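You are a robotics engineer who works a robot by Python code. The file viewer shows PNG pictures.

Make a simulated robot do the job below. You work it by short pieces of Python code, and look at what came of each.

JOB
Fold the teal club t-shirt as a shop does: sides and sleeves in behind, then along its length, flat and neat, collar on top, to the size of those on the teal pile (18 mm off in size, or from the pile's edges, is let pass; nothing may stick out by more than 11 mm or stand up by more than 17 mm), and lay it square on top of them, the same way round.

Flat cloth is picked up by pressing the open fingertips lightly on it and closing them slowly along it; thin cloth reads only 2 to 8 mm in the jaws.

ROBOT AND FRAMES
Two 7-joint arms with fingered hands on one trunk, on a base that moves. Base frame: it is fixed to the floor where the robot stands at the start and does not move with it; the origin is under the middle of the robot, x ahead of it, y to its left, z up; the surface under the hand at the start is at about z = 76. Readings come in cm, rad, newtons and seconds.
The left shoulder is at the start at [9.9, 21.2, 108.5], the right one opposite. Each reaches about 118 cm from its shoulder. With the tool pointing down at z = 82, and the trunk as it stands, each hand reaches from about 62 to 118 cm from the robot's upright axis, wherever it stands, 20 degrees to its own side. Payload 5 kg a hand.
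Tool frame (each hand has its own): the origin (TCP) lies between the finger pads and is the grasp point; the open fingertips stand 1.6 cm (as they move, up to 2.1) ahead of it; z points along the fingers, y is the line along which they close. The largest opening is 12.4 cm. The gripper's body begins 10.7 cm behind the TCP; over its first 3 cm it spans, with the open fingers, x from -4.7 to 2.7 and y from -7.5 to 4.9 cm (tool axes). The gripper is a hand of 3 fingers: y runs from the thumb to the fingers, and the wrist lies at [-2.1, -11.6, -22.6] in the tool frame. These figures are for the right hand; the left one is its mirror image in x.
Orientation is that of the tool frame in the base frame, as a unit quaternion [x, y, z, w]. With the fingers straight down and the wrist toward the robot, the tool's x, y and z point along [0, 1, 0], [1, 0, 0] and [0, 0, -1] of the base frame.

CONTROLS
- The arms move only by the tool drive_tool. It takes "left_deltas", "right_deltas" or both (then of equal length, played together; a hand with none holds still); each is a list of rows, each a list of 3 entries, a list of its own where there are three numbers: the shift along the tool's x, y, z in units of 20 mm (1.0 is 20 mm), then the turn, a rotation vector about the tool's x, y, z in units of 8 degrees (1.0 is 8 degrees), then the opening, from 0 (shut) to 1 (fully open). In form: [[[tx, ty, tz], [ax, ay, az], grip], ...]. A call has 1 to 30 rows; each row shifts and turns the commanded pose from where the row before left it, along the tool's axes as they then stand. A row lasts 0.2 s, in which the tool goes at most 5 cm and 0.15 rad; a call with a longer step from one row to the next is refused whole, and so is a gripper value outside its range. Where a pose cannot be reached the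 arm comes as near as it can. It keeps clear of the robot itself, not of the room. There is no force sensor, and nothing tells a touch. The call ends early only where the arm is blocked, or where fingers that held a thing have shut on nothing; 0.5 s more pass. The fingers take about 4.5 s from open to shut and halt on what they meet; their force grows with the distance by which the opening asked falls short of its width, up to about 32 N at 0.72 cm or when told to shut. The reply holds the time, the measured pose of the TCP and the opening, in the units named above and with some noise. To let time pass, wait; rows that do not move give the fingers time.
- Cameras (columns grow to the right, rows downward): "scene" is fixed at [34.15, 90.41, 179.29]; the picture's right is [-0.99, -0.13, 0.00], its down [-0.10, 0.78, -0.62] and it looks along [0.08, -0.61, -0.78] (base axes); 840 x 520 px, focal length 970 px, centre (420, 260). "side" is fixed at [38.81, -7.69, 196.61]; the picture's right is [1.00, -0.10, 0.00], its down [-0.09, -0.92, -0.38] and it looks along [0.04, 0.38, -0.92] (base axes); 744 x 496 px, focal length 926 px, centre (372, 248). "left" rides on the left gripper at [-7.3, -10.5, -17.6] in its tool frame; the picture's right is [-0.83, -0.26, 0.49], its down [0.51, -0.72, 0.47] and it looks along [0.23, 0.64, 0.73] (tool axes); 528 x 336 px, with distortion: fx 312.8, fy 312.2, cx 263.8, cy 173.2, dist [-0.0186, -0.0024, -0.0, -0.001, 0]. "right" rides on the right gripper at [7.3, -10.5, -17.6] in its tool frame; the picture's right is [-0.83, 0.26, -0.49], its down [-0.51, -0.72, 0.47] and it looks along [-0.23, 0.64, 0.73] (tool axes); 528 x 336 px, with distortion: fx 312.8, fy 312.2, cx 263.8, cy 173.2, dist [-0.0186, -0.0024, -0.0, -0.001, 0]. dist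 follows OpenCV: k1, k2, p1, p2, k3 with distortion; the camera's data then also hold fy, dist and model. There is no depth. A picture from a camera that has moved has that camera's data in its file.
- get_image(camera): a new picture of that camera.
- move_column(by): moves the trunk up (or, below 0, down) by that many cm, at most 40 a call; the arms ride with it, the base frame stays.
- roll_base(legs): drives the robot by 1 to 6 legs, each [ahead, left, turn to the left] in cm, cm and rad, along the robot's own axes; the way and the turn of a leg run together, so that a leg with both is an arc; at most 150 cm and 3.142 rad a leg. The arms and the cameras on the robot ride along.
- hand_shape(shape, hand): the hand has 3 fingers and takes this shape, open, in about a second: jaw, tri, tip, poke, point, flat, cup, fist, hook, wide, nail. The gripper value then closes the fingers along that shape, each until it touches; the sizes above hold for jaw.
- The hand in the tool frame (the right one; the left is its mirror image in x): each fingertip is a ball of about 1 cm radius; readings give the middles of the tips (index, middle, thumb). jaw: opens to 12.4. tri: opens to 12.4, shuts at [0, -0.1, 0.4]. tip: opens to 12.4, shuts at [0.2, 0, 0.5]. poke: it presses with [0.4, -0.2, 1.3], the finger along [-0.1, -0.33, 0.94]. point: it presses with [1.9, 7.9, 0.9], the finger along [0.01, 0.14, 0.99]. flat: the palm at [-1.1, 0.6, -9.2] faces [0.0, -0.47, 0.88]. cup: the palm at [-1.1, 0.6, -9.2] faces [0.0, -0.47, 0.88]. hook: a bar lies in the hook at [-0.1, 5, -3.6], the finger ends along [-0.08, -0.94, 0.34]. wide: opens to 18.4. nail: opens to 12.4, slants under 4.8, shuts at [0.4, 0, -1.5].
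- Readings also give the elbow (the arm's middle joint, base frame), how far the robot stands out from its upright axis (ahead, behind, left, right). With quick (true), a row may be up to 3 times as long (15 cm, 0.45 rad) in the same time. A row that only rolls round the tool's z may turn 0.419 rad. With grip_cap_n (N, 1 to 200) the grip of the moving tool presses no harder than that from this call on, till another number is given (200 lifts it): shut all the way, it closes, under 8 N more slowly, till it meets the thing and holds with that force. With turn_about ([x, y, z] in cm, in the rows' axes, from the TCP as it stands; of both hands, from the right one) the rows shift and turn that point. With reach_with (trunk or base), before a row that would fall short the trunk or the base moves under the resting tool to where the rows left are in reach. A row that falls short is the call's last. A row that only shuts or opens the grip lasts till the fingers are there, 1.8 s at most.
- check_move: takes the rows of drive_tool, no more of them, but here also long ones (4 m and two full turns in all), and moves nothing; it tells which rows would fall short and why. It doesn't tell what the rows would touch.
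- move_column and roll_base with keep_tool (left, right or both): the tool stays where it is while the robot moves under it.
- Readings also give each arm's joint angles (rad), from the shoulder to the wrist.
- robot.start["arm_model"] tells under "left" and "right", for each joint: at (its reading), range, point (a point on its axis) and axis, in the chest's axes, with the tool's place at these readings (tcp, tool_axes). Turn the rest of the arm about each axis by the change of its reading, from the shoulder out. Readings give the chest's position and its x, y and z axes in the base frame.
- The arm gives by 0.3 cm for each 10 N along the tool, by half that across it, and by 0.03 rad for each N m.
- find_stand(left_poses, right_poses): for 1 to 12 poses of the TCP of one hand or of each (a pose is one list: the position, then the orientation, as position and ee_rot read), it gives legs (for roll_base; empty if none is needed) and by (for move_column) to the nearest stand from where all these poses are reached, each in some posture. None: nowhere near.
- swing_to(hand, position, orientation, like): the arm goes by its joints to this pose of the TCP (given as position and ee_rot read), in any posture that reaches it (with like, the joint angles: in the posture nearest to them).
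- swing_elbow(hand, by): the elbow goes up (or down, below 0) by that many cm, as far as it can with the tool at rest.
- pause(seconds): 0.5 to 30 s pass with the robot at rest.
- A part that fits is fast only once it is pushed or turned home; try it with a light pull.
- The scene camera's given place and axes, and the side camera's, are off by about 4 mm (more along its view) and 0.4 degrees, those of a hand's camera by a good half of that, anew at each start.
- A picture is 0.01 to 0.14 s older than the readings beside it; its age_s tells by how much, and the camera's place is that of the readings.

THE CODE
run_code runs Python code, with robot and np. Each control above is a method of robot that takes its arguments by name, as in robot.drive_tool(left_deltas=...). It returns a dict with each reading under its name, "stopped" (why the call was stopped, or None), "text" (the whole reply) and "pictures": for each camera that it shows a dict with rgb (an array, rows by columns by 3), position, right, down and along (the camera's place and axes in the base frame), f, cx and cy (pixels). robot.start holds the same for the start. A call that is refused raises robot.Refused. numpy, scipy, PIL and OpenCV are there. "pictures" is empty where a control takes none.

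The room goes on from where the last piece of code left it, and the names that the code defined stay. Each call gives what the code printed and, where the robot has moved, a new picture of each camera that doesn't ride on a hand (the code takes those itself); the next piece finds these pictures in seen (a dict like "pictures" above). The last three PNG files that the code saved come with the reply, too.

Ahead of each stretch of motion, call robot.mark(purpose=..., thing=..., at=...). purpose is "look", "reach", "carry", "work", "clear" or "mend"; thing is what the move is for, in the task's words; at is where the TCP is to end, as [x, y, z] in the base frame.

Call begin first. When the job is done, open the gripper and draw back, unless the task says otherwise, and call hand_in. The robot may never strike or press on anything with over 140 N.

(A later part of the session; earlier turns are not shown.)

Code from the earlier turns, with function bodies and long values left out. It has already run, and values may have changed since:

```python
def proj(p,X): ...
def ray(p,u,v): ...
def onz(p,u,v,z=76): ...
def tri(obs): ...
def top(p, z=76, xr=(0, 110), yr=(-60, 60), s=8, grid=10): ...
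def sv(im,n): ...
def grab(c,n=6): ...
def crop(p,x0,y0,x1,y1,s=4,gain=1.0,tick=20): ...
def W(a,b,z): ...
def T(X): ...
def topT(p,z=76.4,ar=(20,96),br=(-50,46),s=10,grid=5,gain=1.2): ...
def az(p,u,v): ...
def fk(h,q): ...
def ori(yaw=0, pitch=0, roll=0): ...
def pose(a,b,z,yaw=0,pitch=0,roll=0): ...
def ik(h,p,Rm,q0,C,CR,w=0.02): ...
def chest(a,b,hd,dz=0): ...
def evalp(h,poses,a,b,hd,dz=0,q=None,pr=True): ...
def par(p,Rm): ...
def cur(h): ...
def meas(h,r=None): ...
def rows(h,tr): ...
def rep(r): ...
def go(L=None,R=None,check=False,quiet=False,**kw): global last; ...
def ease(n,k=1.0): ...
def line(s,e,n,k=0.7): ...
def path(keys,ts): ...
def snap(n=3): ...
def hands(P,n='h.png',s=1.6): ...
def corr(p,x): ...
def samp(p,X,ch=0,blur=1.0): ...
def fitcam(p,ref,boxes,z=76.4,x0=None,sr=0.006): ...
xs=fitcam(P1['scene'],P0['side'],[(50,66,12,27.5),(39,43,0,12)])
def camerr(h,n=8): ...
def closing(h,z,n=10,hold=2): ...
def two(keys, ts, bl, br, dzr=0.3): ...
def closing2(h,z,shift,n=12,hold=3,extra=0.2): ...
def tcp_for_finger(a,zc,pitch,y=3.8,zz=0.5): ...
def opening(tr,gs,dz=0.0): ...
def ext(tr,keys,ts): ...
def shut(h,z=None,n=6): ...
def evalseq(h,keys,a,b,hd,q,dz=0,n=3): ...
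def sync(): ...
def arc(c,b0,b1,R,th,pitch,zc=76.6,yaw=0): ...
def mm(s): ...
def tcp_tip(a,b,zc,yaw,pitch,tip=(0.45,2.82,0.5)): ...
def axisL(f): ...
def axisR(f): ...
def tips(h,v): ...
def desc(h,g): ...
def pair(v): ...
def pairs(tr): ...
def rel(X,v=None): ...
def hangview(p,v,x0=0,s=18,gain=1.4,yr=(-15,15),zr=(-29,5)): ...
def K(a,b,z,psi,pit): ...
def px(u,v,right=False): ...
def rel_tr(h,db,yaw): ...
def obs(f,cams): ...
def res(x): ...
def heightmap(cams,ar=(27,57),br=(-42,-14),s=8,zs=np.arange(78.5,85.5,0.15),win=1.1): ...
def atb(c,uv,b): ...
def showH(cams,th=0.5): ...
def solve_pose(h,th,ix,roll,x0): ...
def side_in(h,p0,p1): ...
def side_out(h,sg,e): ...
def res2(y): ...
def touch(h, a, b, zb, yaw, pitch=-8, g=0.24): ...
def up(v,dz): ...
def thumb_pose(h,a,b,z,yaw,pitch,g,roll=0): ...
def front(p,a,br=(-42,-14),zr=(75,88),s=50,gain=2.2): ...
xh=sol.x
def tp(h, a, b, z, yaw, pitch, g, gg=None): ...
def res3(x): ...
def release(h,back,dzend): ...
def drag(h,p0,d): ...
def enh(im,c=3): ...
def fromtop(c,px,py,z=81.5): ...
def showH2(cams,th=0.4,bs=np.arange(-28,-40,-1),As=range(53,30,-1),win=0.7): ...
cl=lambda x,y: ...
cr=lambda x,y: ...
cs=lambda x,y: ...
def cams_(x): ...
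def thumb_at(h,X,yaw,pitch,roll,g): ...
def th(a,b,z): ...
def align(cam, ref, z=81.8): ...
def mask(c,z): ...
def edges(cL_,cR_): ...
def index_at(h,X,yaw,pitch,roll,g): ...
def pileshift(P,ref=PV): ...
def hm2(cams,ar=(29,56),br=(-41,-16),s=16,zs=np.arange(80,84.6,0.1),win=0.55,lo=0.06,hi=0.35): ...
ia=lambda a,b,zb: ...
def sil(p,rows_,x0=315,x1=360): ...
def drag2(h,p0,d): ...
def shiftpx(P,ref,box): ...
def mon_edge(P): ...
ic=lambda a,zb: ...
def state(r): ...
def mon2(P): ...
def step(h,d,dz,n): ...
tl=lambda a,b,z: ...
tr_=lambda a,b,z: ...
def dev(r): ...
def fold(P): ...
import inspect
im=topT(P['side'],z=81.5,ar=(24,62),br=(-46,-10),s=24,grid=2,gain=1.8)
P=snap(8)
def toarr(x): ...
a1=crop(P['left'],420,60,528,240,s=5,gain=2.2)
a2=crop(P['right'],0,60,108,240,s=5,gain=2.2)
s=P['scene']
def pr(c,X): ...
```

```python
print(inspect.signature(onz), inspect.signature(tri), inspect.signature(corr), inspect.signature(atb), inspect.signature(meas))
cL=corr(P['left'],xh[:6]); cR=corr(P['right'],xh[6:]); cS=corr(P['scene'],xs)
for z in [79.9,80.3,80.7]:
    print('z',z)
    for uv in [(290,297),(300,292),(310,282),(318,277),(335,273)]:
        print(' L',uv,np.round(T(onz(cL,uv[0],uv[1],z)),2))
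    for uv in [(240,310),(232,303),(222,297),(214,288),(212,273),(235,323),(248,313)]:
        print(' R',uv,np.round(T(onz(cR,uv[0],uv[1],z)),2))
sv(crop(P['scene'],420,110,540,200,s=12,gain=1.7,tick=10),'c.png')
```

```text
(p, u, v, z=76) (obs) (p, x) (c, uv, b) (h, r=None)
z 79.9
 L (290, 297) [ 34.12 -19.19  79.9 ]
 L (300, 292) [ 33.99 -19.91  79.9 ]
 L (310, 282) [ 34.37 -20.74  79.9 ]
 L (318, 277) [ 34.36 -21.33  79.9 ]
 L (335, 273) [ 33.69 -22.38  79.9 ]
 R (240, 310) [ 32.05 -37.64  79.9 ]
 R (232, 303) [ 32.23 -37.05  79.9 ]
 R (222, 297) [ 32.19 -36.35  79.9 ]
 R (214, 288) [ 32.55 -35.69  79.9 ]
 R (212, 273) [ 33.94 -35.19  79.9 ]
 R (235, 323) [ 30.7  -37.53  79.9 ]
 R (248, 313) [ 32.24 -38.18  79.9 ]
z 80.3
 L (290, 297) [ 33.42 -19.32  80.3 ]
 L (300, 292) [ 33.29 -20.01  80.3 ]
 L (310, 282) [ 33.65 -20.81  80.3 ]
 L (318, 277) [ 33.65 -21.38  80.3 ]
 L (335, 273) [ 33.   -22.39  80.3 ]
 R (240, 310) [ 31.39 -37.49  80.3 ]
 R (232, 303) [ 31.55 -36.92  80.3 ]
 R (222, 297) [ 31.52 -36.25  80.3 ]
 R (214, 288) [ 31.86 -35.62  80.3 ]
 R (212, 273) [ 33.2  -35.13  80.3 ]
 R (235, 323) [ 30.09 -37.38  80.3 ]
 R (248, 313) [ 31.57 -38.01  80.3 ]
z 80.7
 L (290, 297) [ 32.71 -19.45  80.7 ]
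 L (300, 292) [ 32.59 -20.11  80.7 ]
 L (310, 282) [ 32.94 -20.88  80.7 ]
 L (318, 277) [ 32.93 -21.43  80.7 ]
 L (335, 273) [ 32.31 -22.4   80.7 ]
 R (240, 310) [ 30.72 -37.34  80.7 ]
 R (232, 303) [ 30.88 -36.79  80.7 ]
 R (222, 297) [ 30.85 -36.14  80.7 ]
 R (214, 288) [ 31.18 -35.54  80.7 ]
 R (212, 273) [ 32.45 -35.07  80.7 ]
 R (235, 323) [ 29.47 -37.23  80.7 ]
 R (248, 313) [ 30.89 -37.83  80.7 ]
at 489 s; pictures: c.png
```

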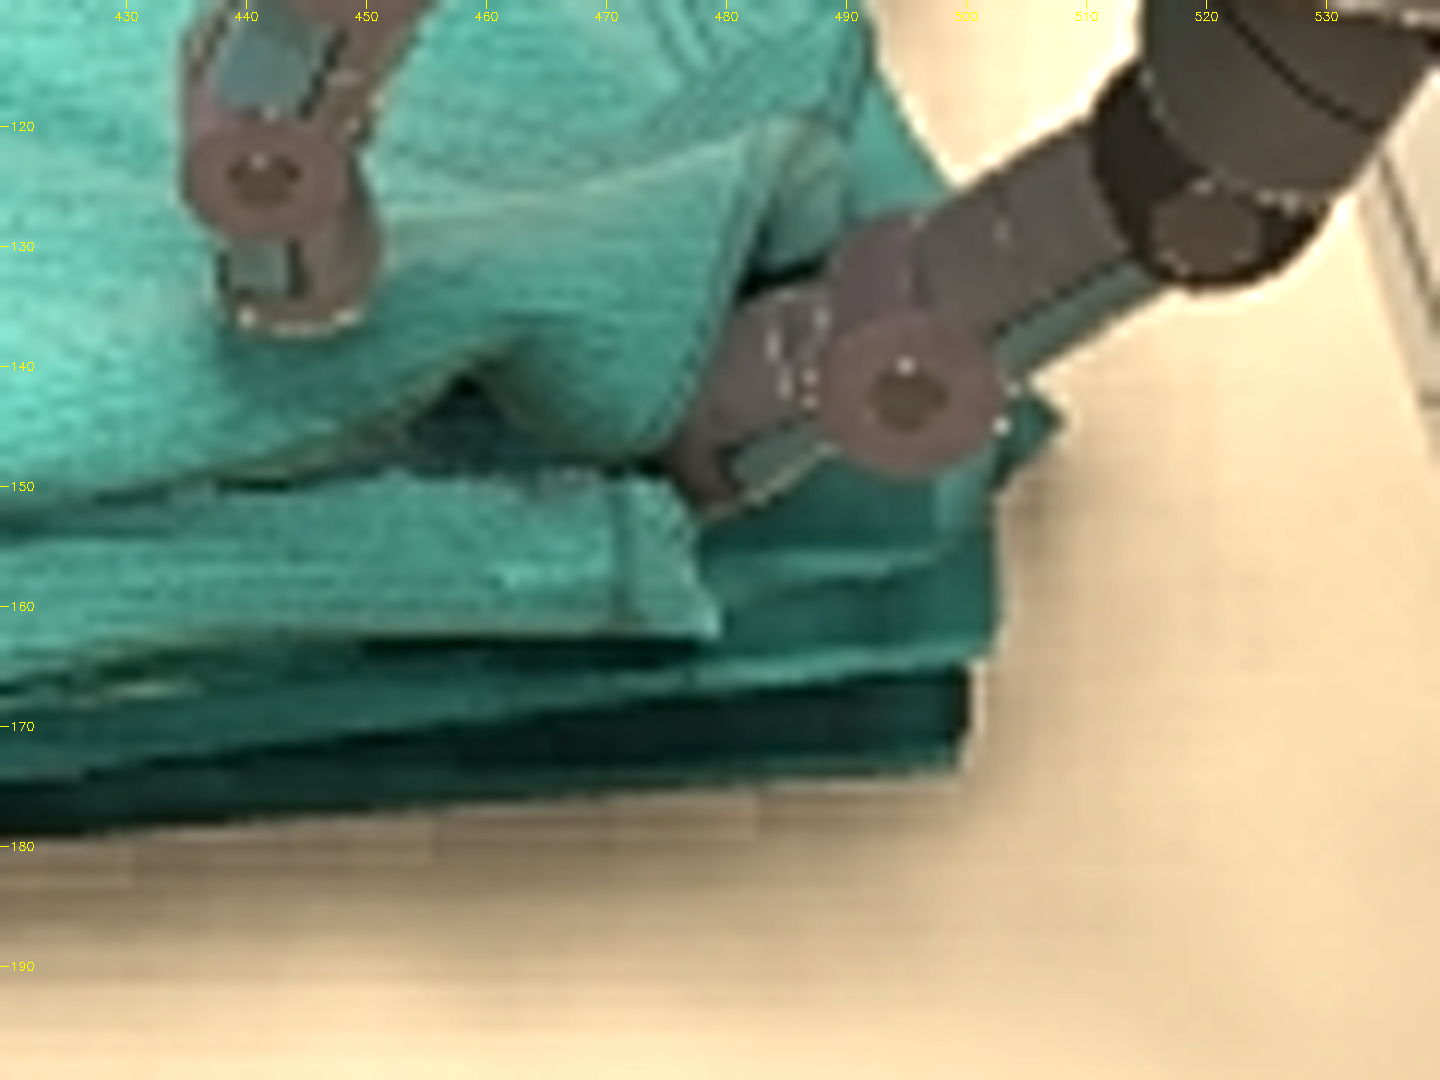

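```python
for uv in [(479.5,162.5),(476,150),(471,150),(471,162),(450,149),(450,162),(425,154),(425,165),(502,164),(502,150),(476,146),(480,135),(484,120)]:
    print(uv,[np.round(T(onz(cS,uv[0],uv[1],z))[:2],2) for z in (79.9,80.4,80.9,82.0,83.0)])
print(tl(34.65,-19.2,80.74), cur('left'))
print(tips('left',cur('left')))
print(tr_(33.4,-37.1,80.76), cur('right'))
sv(crop(P['scene'],290,100,530,210,s=7,gain=1.7,tick=20),'c.png')
```

```text
(479.5, 162.5) [array([ 34.85, -16.51]), array([ 34.96, -16.04]), array([ 35.08, -15.57]), array([ 35.34, -14.55]), array([ 35.58, -13.62])]
(476, 150) [array([ 34.86, -19.02]), array([ 34.98, -18.54]), array([ 35.09, -18.06]), array([ 35.35, -17.01]), array([ 35.59, -16.05])]
(471, 150) [array([ 35.57, -19.13]), array([ 35.68, -18.65]), array([ 35.8 , -18.17]), array([ 36.05, -17.12]), array([ 36.28, -16.16])]
(471, 162) [array([ 36.02, -16.79]), array([ 36.13, -16.33]), array([ 36.25, -15.86]), array([ 36.49, -14.83]), array([ 36.72, -13.89])]
(450, 149) [array([ 38.51, -19.81]), array([ 38.61, -19.32]), array([ 38.71, -18.84]), array([ 38.93, -17.78]), array([ 39.13, -16.81])]
(450, 162) [array([ 38.97, -17.27]), array([ 39.07, -16.8 ]), array([ 39.17, -16.33]), array([ 39.38, -15.29]), array([ 39.58, -14.35])]
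(425, 154) [array([ 42.23, -19.39]), array([ 42.31, -18.91]), array([ 42.39, -18.43]), array([ 42.57, -17.37]), array([ 42.73, -16.41])]
(425, 165) [array([ 42.58, -17.25]), array([ 42.66, -16.78]), array([ 42.74, -16.31]), array([ 42.91, -15.28]), array([ 43.07, -14.34])]
(502, 164) [array([ 31.75, -15.71]), array([ 31.88, -15.25]), array([ 32.02, -14.79]), array([ 32.31, -13.77]), array([ 32.58, -12.85])]
(502, 150) [array([ 31.17, -18.43]), array([ 31.3 , -17.95]), array([ 31.44, -17.48]), array([ 31.74, -16.43]), array([ 32.01, -15.48])]
(476, 146) [array([ 34.7 , -19.81]), array([ 34.82, -19.33]), array([ 34.94, -18.84]), array([ 35.2 , -17.78]), array([ 35.44, -16.81])]
(480, 135) [array([ 33.69, -21.92]), array([ 33.82, -21.42]), array([ 33.94, -20.93]), array([ 34.21, -19.84]), array([ 34.46, -18.86])]
(484, 120) [array([ 32.49, -24.89]), array([ 32.62, -24.39]), array([ 32.75, -23.88]), array([ 33.04, -22.76]), array([ 33.3 , -21.74])]
[ 36.20595372 -19.28263414  83.52699021 -12.          40.           0.           0.34      ] [ 36.20595372 -19.28263414  83.52699021 -12.          40.           0.           0.34      ]
[array([ 38.65969967, -20.67318345,  85.13082449]), array([ 39.16908331, -18.27672183,  85.13082449]), array([ 34.16675875, -18.84918987,  81.1249721 ])]
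[ 35.52371667 -36.8702679   83.77490471  12.          40.           0.           0.34      ] [ 35.52371667 -36.8702679   83.77490471  12.          40.           0.           0.34      ]
at 489 s; pictures: c.png
```

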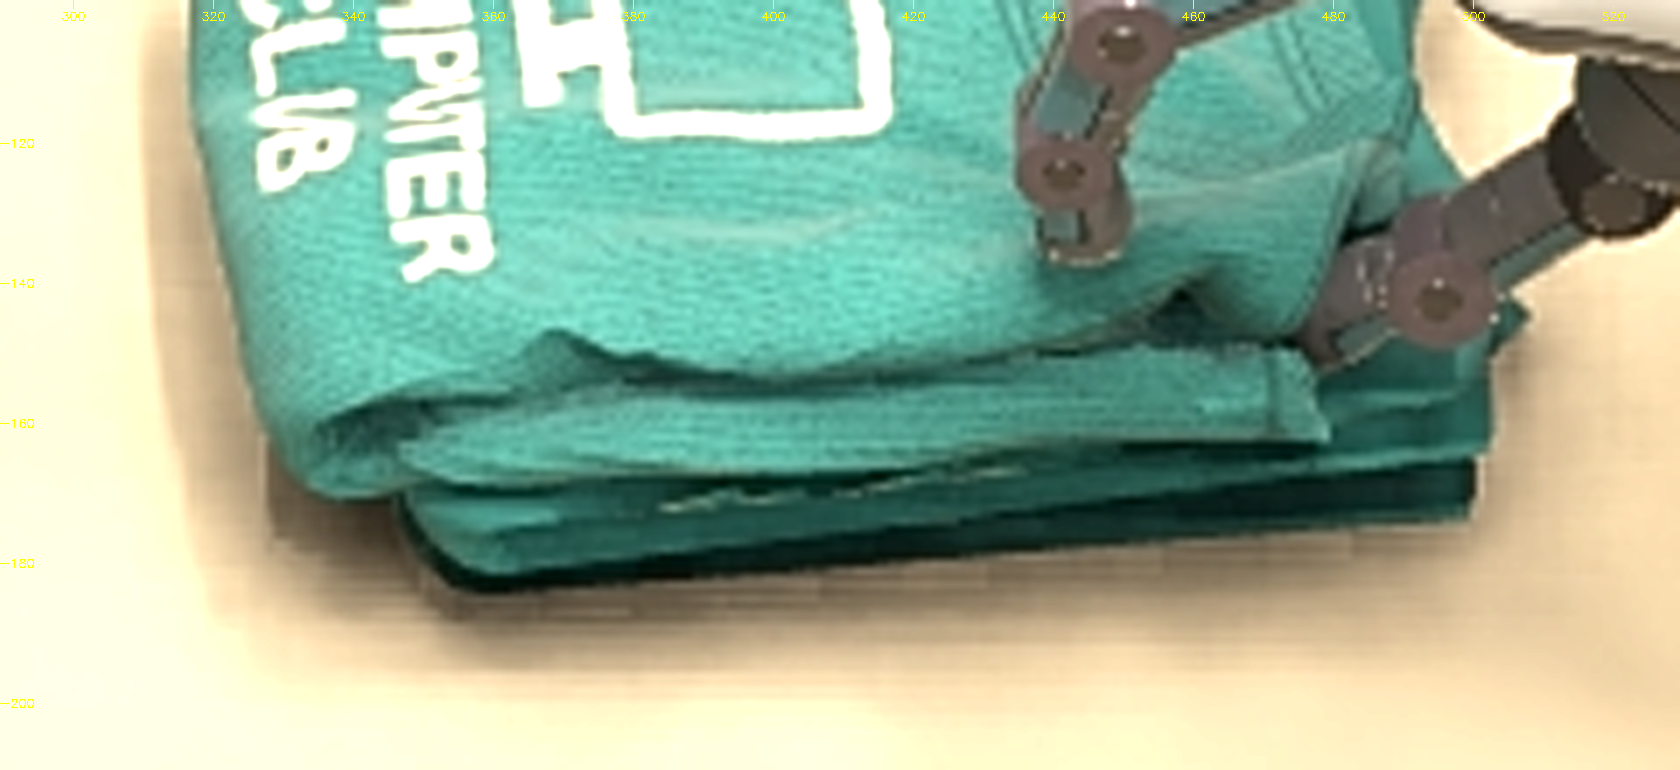

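```python
PQ5=P
kL=[cur('left'),tl(34.1,-18.9,81.2),tl(33.9,-17.6,82.3),tl(35.2,-16.9,82.9),tl(36.6,-17.2,82.6),tl(36.9,-17.65,81.6),tl(36.9,-17.75,81.0)]
L=path(kL,[0,2,4,6,8,11,14])
R=path([cur('right'),tr_(33.4,-37.1,80.92),tr_(33.4,-37.1,80.92)],[0,3,14])
print(len(L),len(R))
print(go(L,R,check=True))
```

```text
14 14
every row is in reach
left fingertips at the last pose, as now bent (base frame): [[44.8, -6.8, 85.5], [44.5, -4.3, 85.4], [39.8, -6.3, 81.4]]
right fingertips at the last pose, as now bent (base frame): [[46.5, -23.1, 85.6], [47.7, -25.2, 85.6], [42.7, -26.2, 81.6]]
{'stopped': None, 'text': 'every row is in reach\nleft fingertips at the last pose, as now bent (base frame): [[44.8, -6.8, 85.5], [44.5, -4.3, 85.4], [39.8, -6.3, 81.4]]\nright fingertips at the last pose, as now bent (base frame): [[46.5, -23.1, 85.6], [47.7, -25.2, 85.6], [42.7, -26.2, 81.6]]', 'every row is in reach': '', 'left fingertips at the last pose, as now bent (base frame)': [[44.8, -6.8, 85.5], [44.5, -4.3, 85.4], [39.8, -6.3, 81.4]], 'right fingertips at the last pose, as now bent (base frame)': [[46.5, -23.1, 85.6], [47.7, -25.2, 85.6], [42.7, -26.2, 81.6]], 'pictures': {}}
at 489 s; pictures: scene, side
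```

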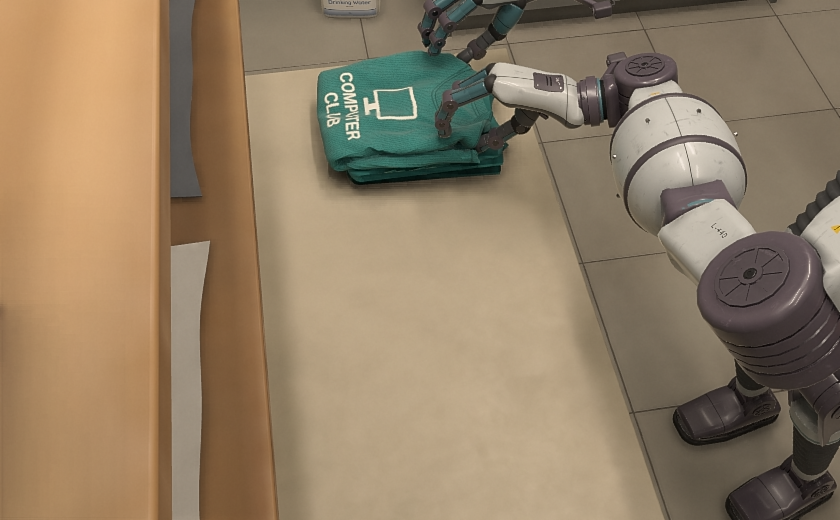

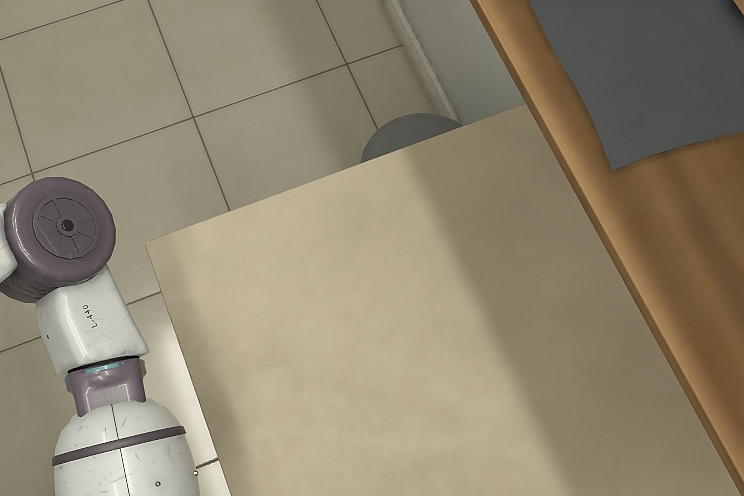

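```python
robot.mark(purpose='mend',thing='teal club t-shirt (hem corner)',at=list(W(*L[-1][:3])))
r=go(L,R,quiet=True)
print(r['stopped']); print(dev(r))
P=snap(5)
sv(crop(P['scene'],400,100,540,200,s=10,gain=1.7,tick=20),'c.png')
hands(P,'h.png',1.8)
print(fold(P),mon2(P),pileshift(P,PQ5))
```

```text
None
([[0.03, -0.04, 0.13, -0.29, -0.02, 0.21], [-0.0, -0.08, 0.15, 0.12, 0.04, -0.4]], [[0.0, -3.24, 0.23], [-0.01, -3.08, 0.39]])
[55.63 55.92 56.19 56.49 56.35 56.28 56.2  56.19 55.97] 3.33 [ 0.04 -0.34]
at 493 s; pictures: scene, side, c.png, h.png
```

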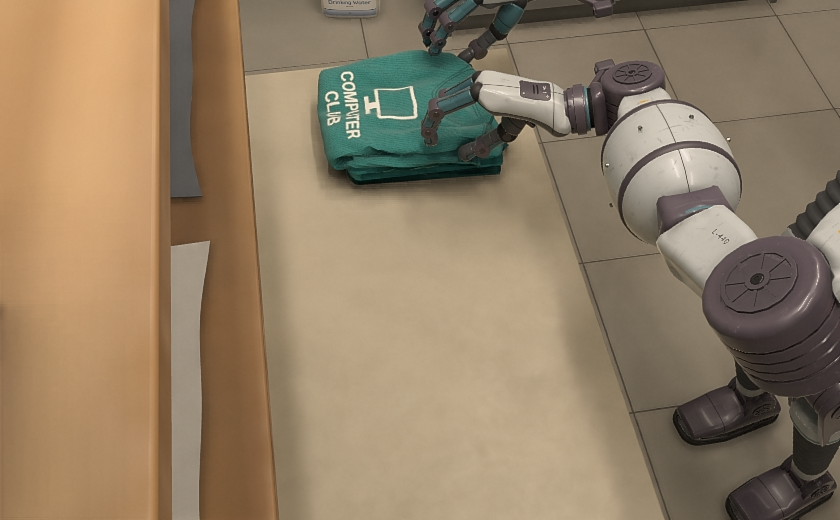

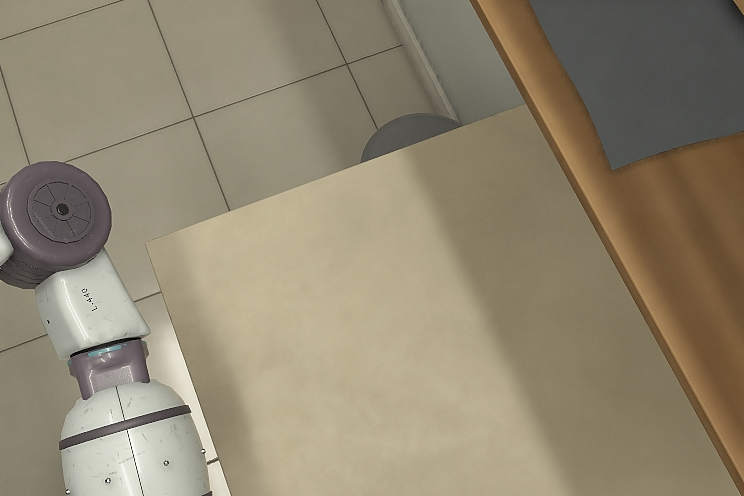

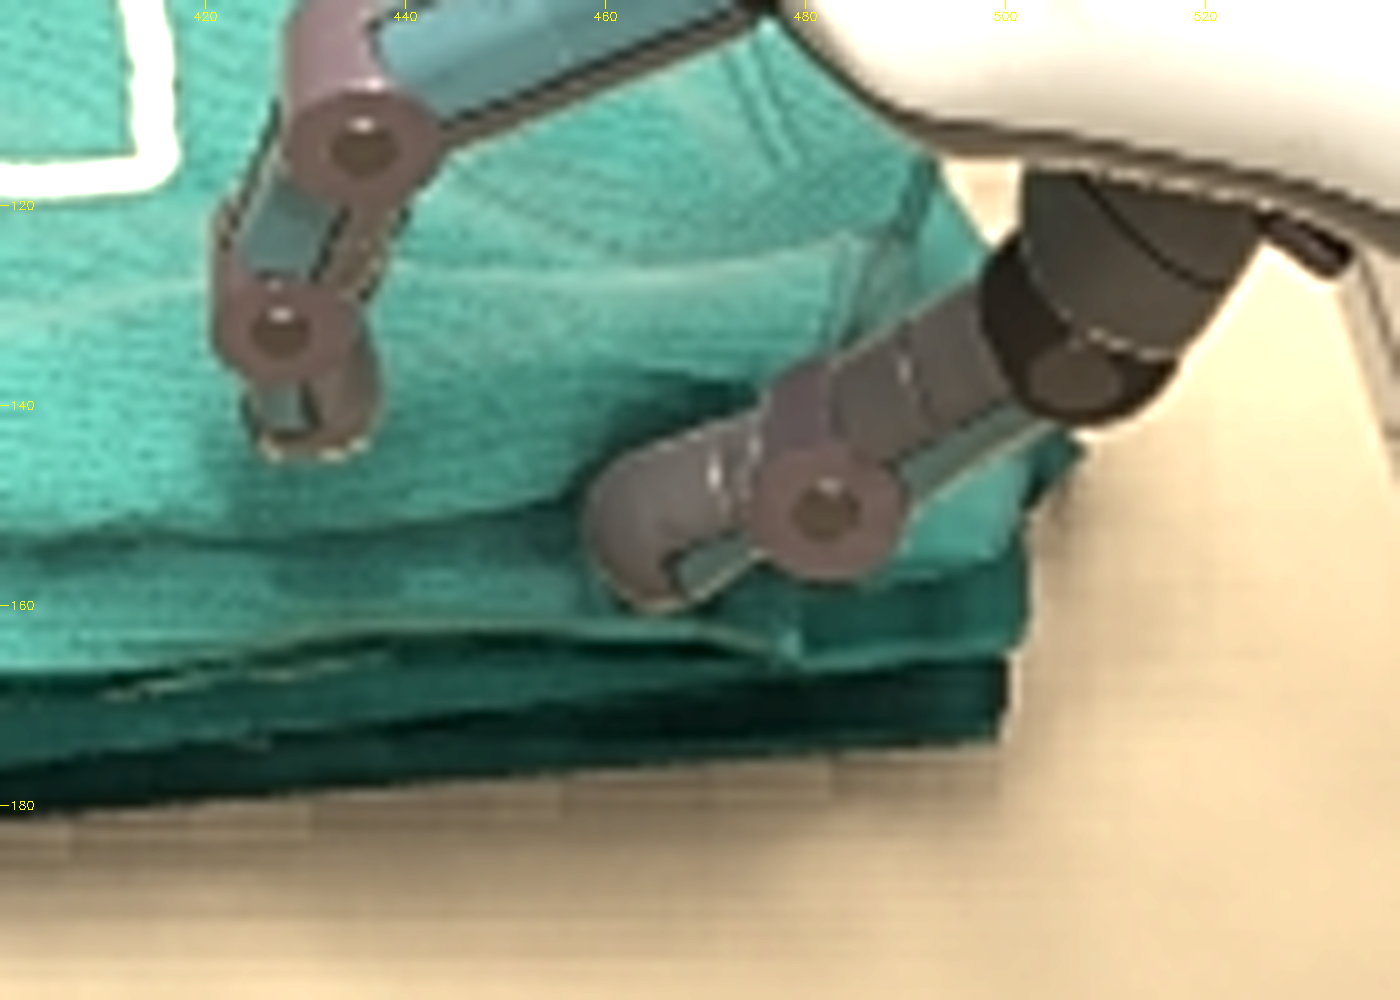

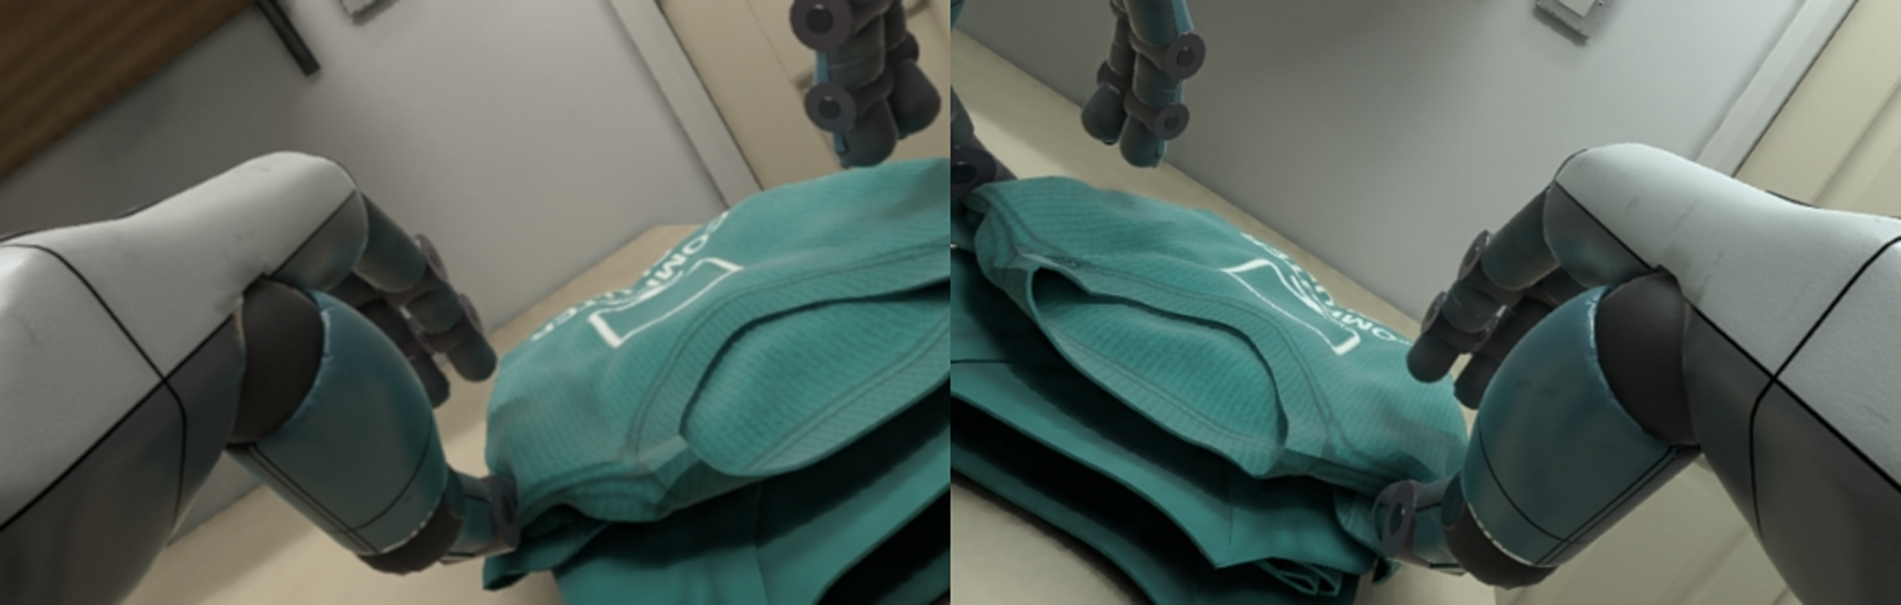

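```python
PQ6=P
L=path([cur('left'),tl(35.5,-17.95,81.02)],[0,8])
R=path([cur('right'),tr_(33.05,-37.1,80.96)],[0,8])
robot.mark(purpose='work',thing='teal club t-shirt (hem corners)',at=list(W(*L[-1][:3])))
r=go(L,R,quiet=True)
print(r['stopped']); print(dev(r))
P=snap(5)
sv(np.vstack([np.array(crop(PQ6['scene'],300,100,540,200,s=6,gain=1.7,tick=20)),np.array(crop(P['scene'],300,100,540,200,s=6,gain=1.7,tick=20))]),'c.png')
hands(P,'h.png',1.8)
print(fold(P),mon2(P),pileshift(P,PQ6))
```

```text
None
([[0.11, -0.06, 0.1, -0.29, -0.02, 0.21], [0.01, -0.03, 0.06, 0.12, 0.04, -0.4]], [[-0.04, -3.15, 0.38], [0.01, -3.22, 0.33]])
[55.46 55.77 56.05 56.32 56.14 56.1  56.02 56.06 55.82] 3.18 [ 0.51 -0.21]
at 495 s; pictures: scene, side, c.png, h.png
```

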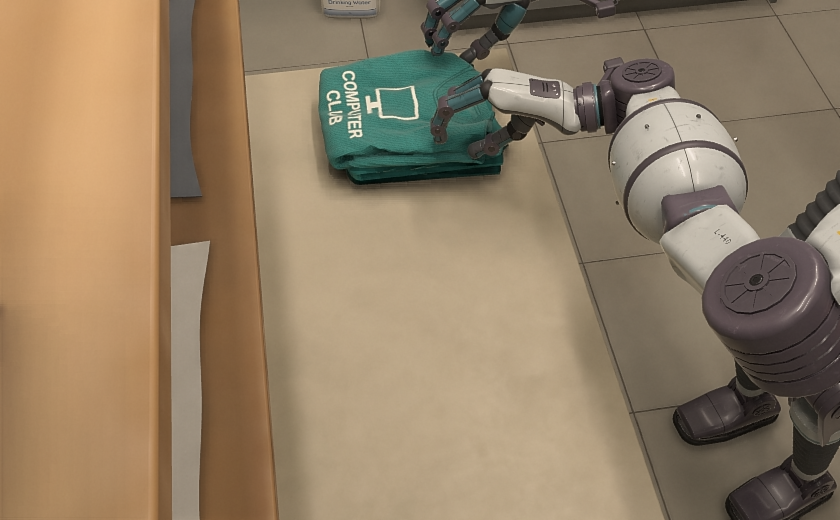

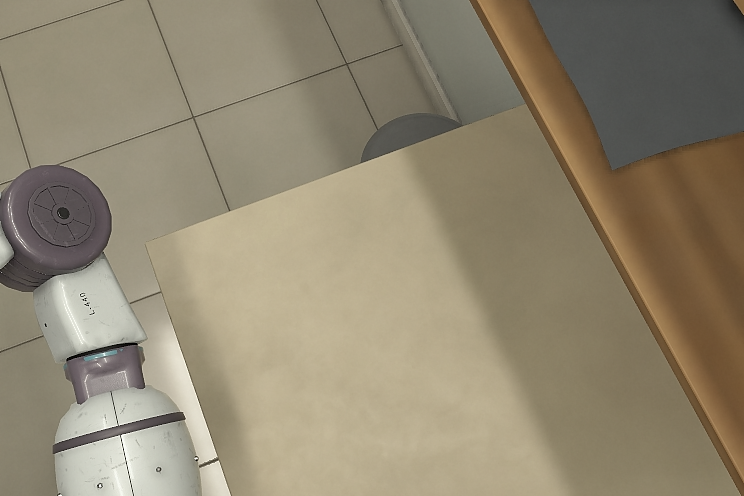

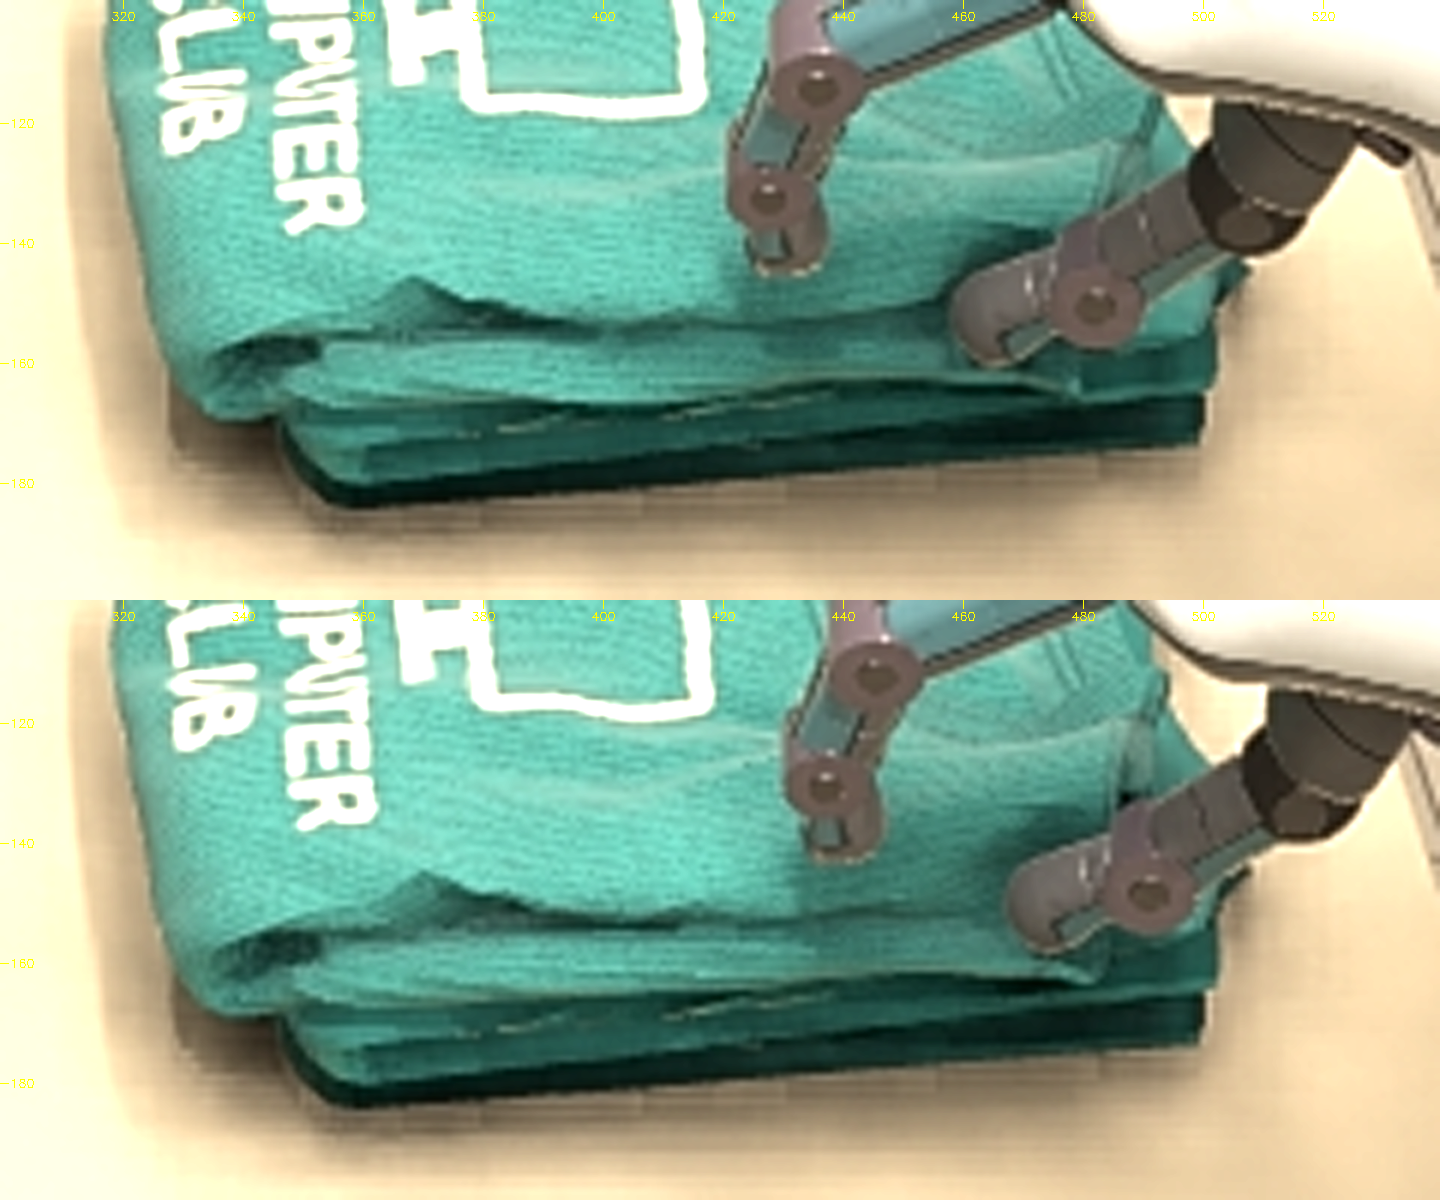

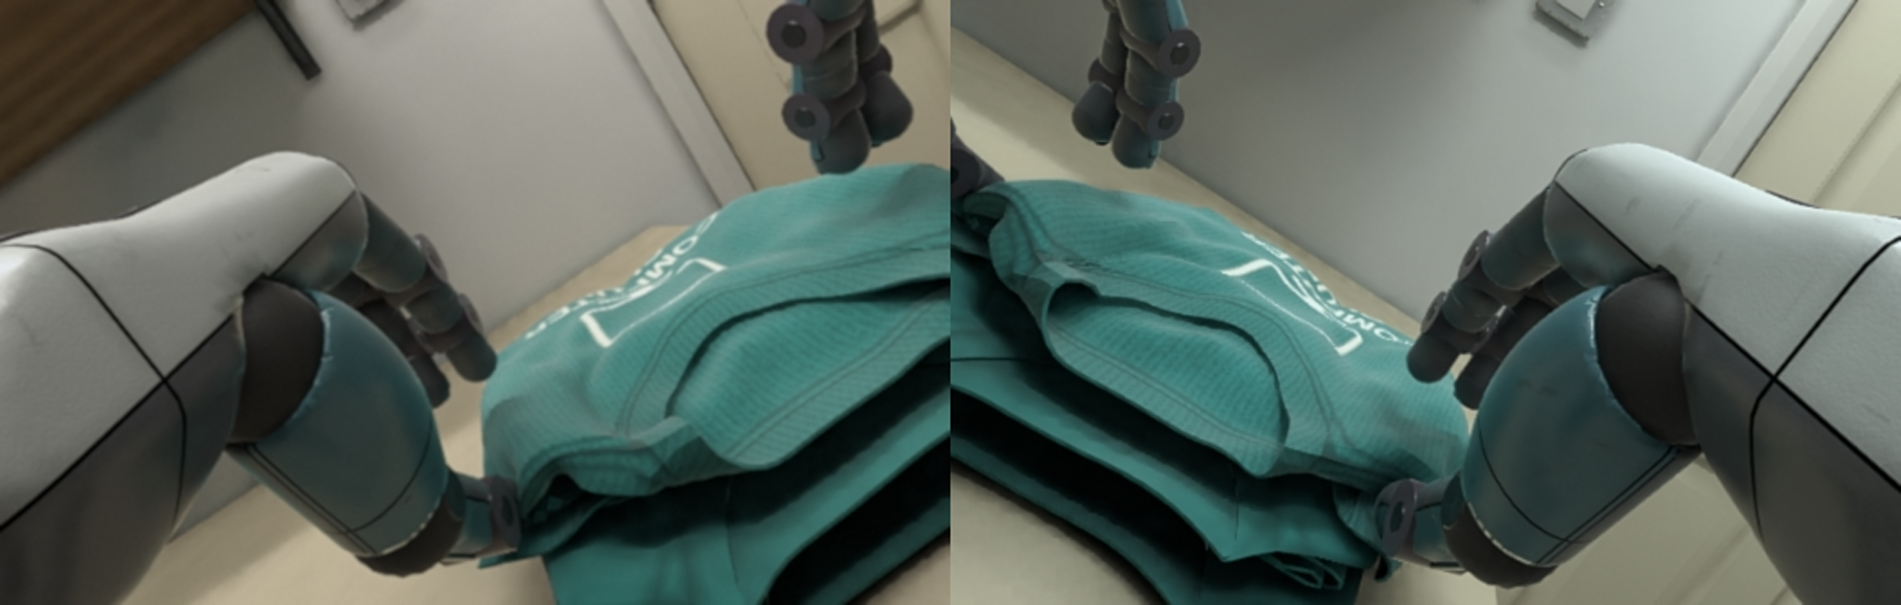

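```python
PQ7=P
L=path([cur('left'),tl(35.55,-17.95,80.76),tl(34.5,-18.4,80.76)],[0,3,10])
R=path([cur('right'),tr_(33.05,-37.1,80.8),tr_(33.05,-37.1,80.8)],[0,3,10])
robot.mark(purpose='work',thing='teal club t-shirt (hem corners)',at=list(W(*L[-1][:3])))
r=go(L,R,quiet=True)
print(r['stopped']); print(dev(r))
P=snap(5)
sv(np.vstack([np.array(crop(PQ7['scene'],300,100,540,200,s=6,gain=1.7,tick=20)),np.array(crop(P['scene'],300,100,540,200,s=6,gain=1.7,tick=20))]),'c.png')
hands(P,'h.png',1.8)
print(fold(P),mon2(P),pileshift(P,PQ7))
```

```text
None
([[0.08, -0.0, 0.21, -0.29, -0.02, 0.21], [-0.01, -0.02, 0.17, 0.2, 0.01, -0.43]], [[-0.05, -3.11, 0.34], [0.01, -3.22, 0.33]])
[55.28 55.53 55.8  56.04 55.72 55.56 55.46 55.47 55.16] 2.56 [ 0.64 -0.  ]
at 497 s; pictures: scene, side, c.png, h.png
```

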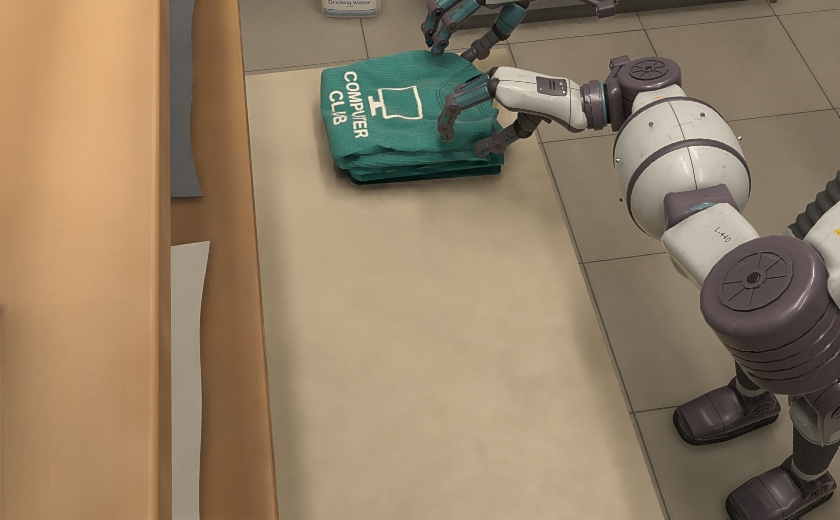

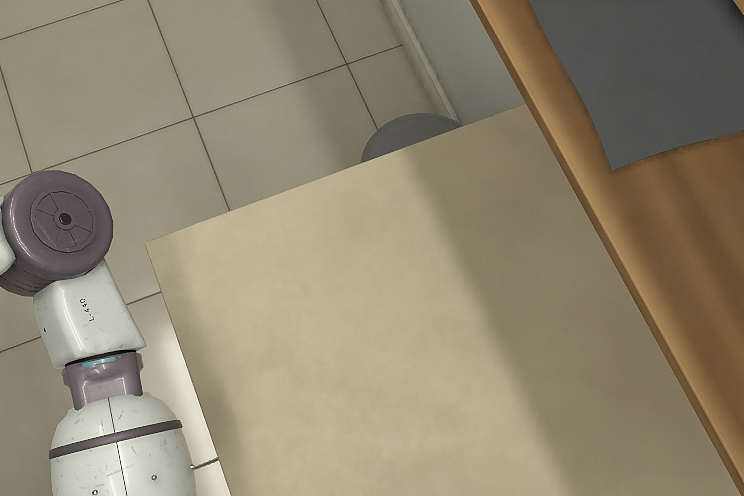

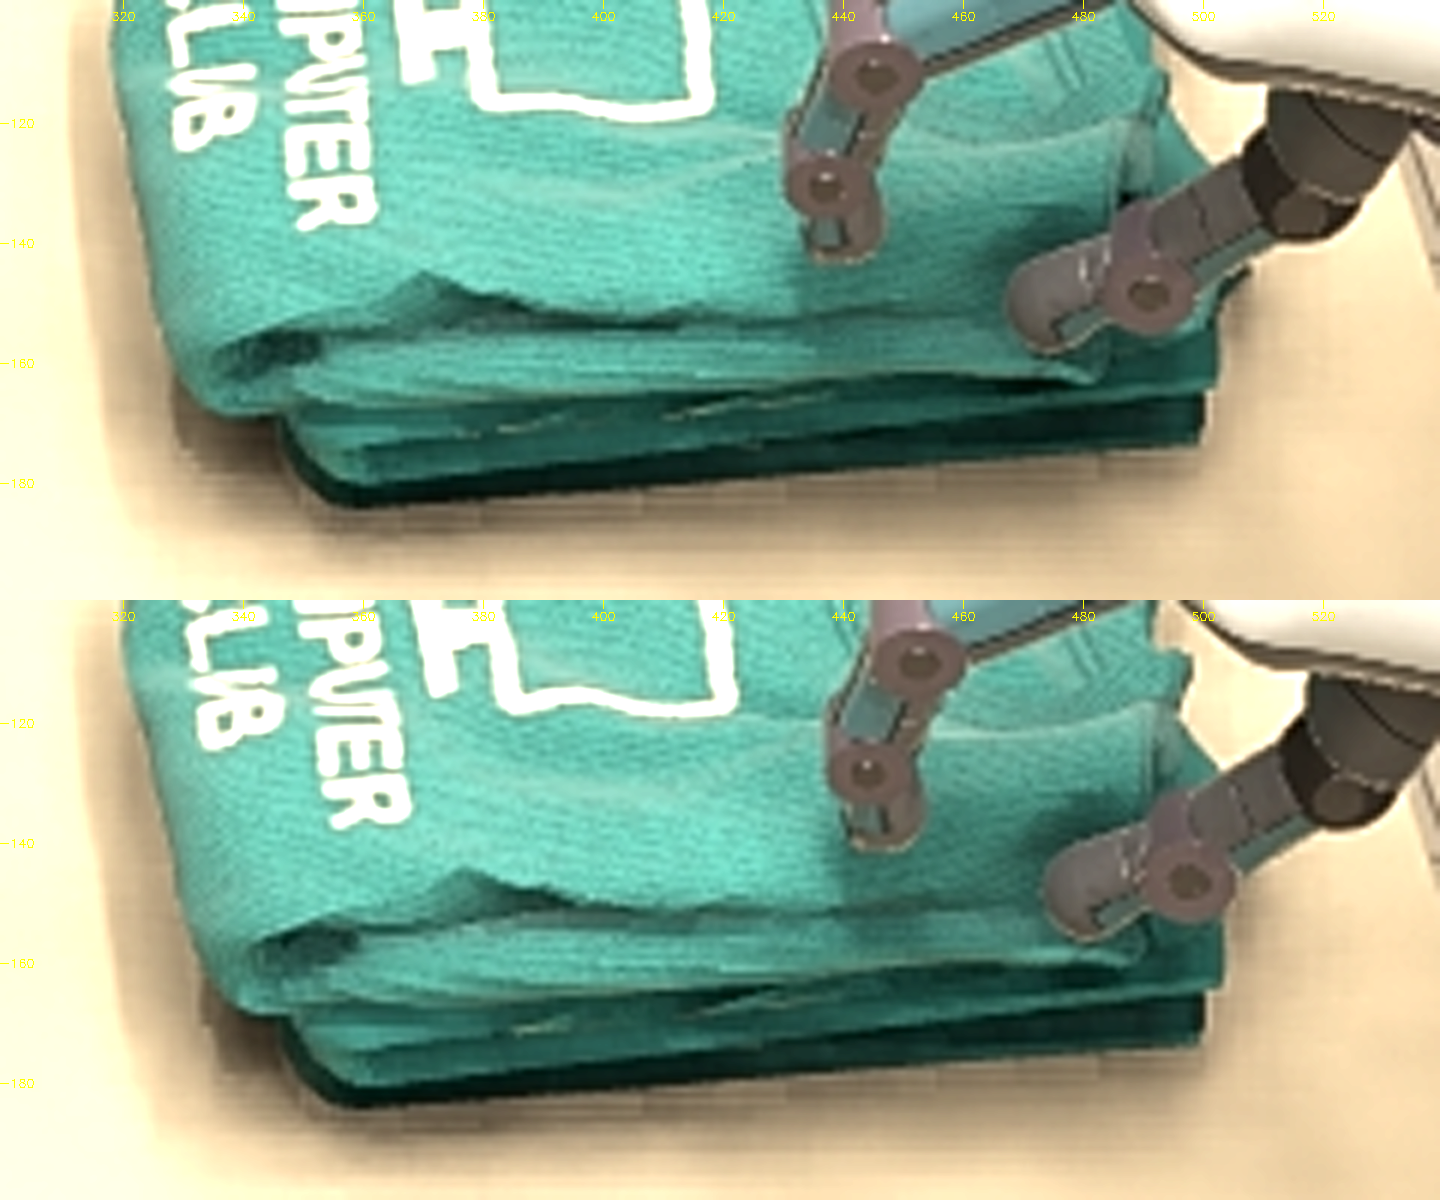

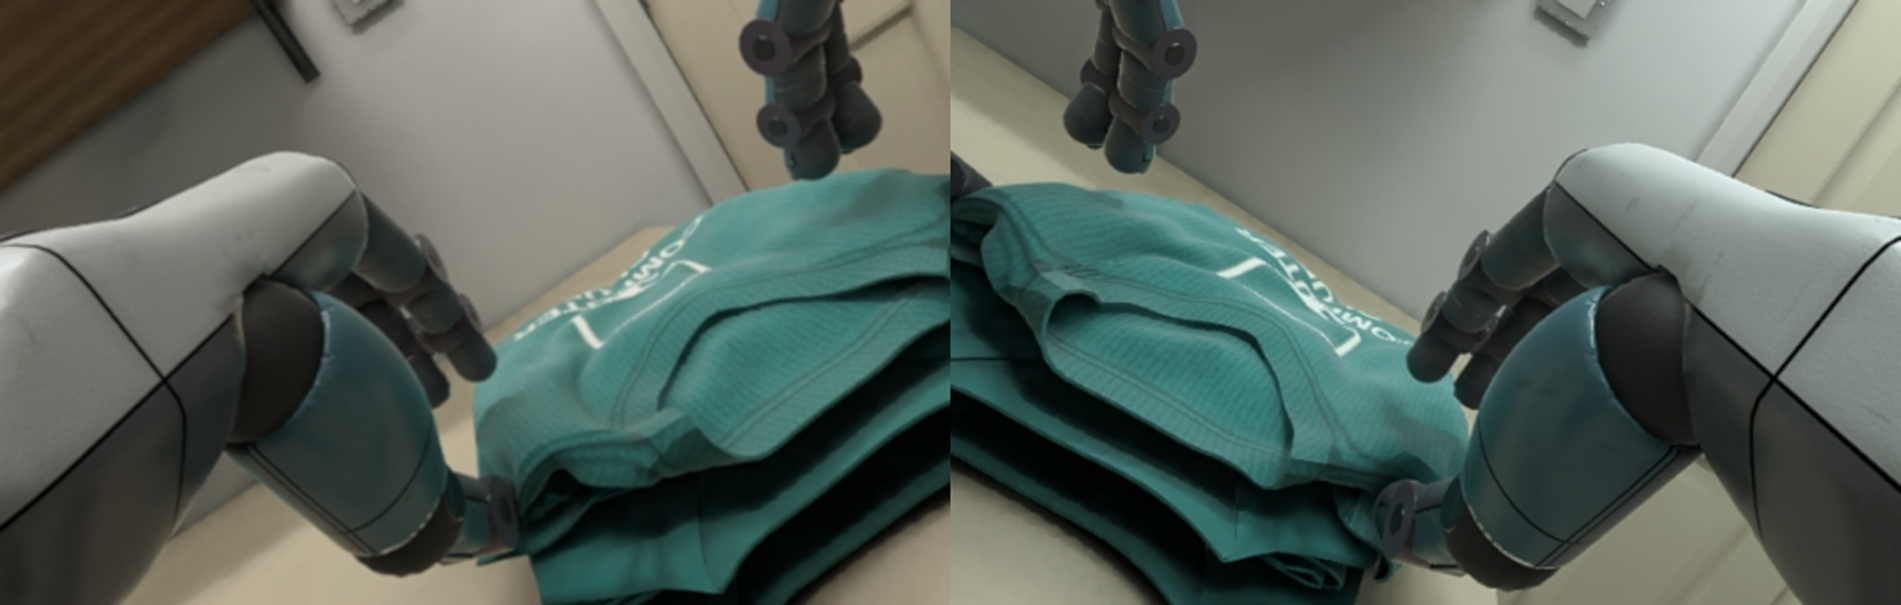

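```python
PQ8=P
L=path([cur('left'),tl(33.15,-18.5,80.78)],[0,9])
R=path([cur('right'),tr_(32.45,-37.1,80.78)],[0,9])
robot.mark(purpose='work',thing='teal club t-shirt (hem corners)',at=list(W(*L[-1][:3])))
r=go(L,R,quiet=True)
print(r['stopped']); print(dev(r))
P=snap(5)
sv(np.vstack([np.array(crop(PQ8['scene'],300,100,540,200,s=6,gain=1.7,tick=20)),np.array(crop(P['scene'],300,100,540,200,s=6,gain=1.7,tick=20))]),'c.png')
hands(P,'h.png',1.8)
sv(topT(P['scene'],z=81.5,ar=(24,62),br=(-46,-10),s=24,grid=2,gain=1.6),'t.png')
print(fold(P),mon2(P),pileshift(P,PQ8))
```

```text
None
([[0.2, 0.01, 0.16, -0.29, -0.02, 0.21], [0.11, -0.02, 0.15, 0.12, 0.04, -0.4]], [[0.01, -3.1, 0.29], [0.1, -3.1, 0.34]])
[54.86 54.99 55.14 55.41 55.01 54.72 54.5  54.44 54.12] 1.65 [1.4 0.1]
at 500 s; pictures: scene, side, c.png, h.png, t.png
```

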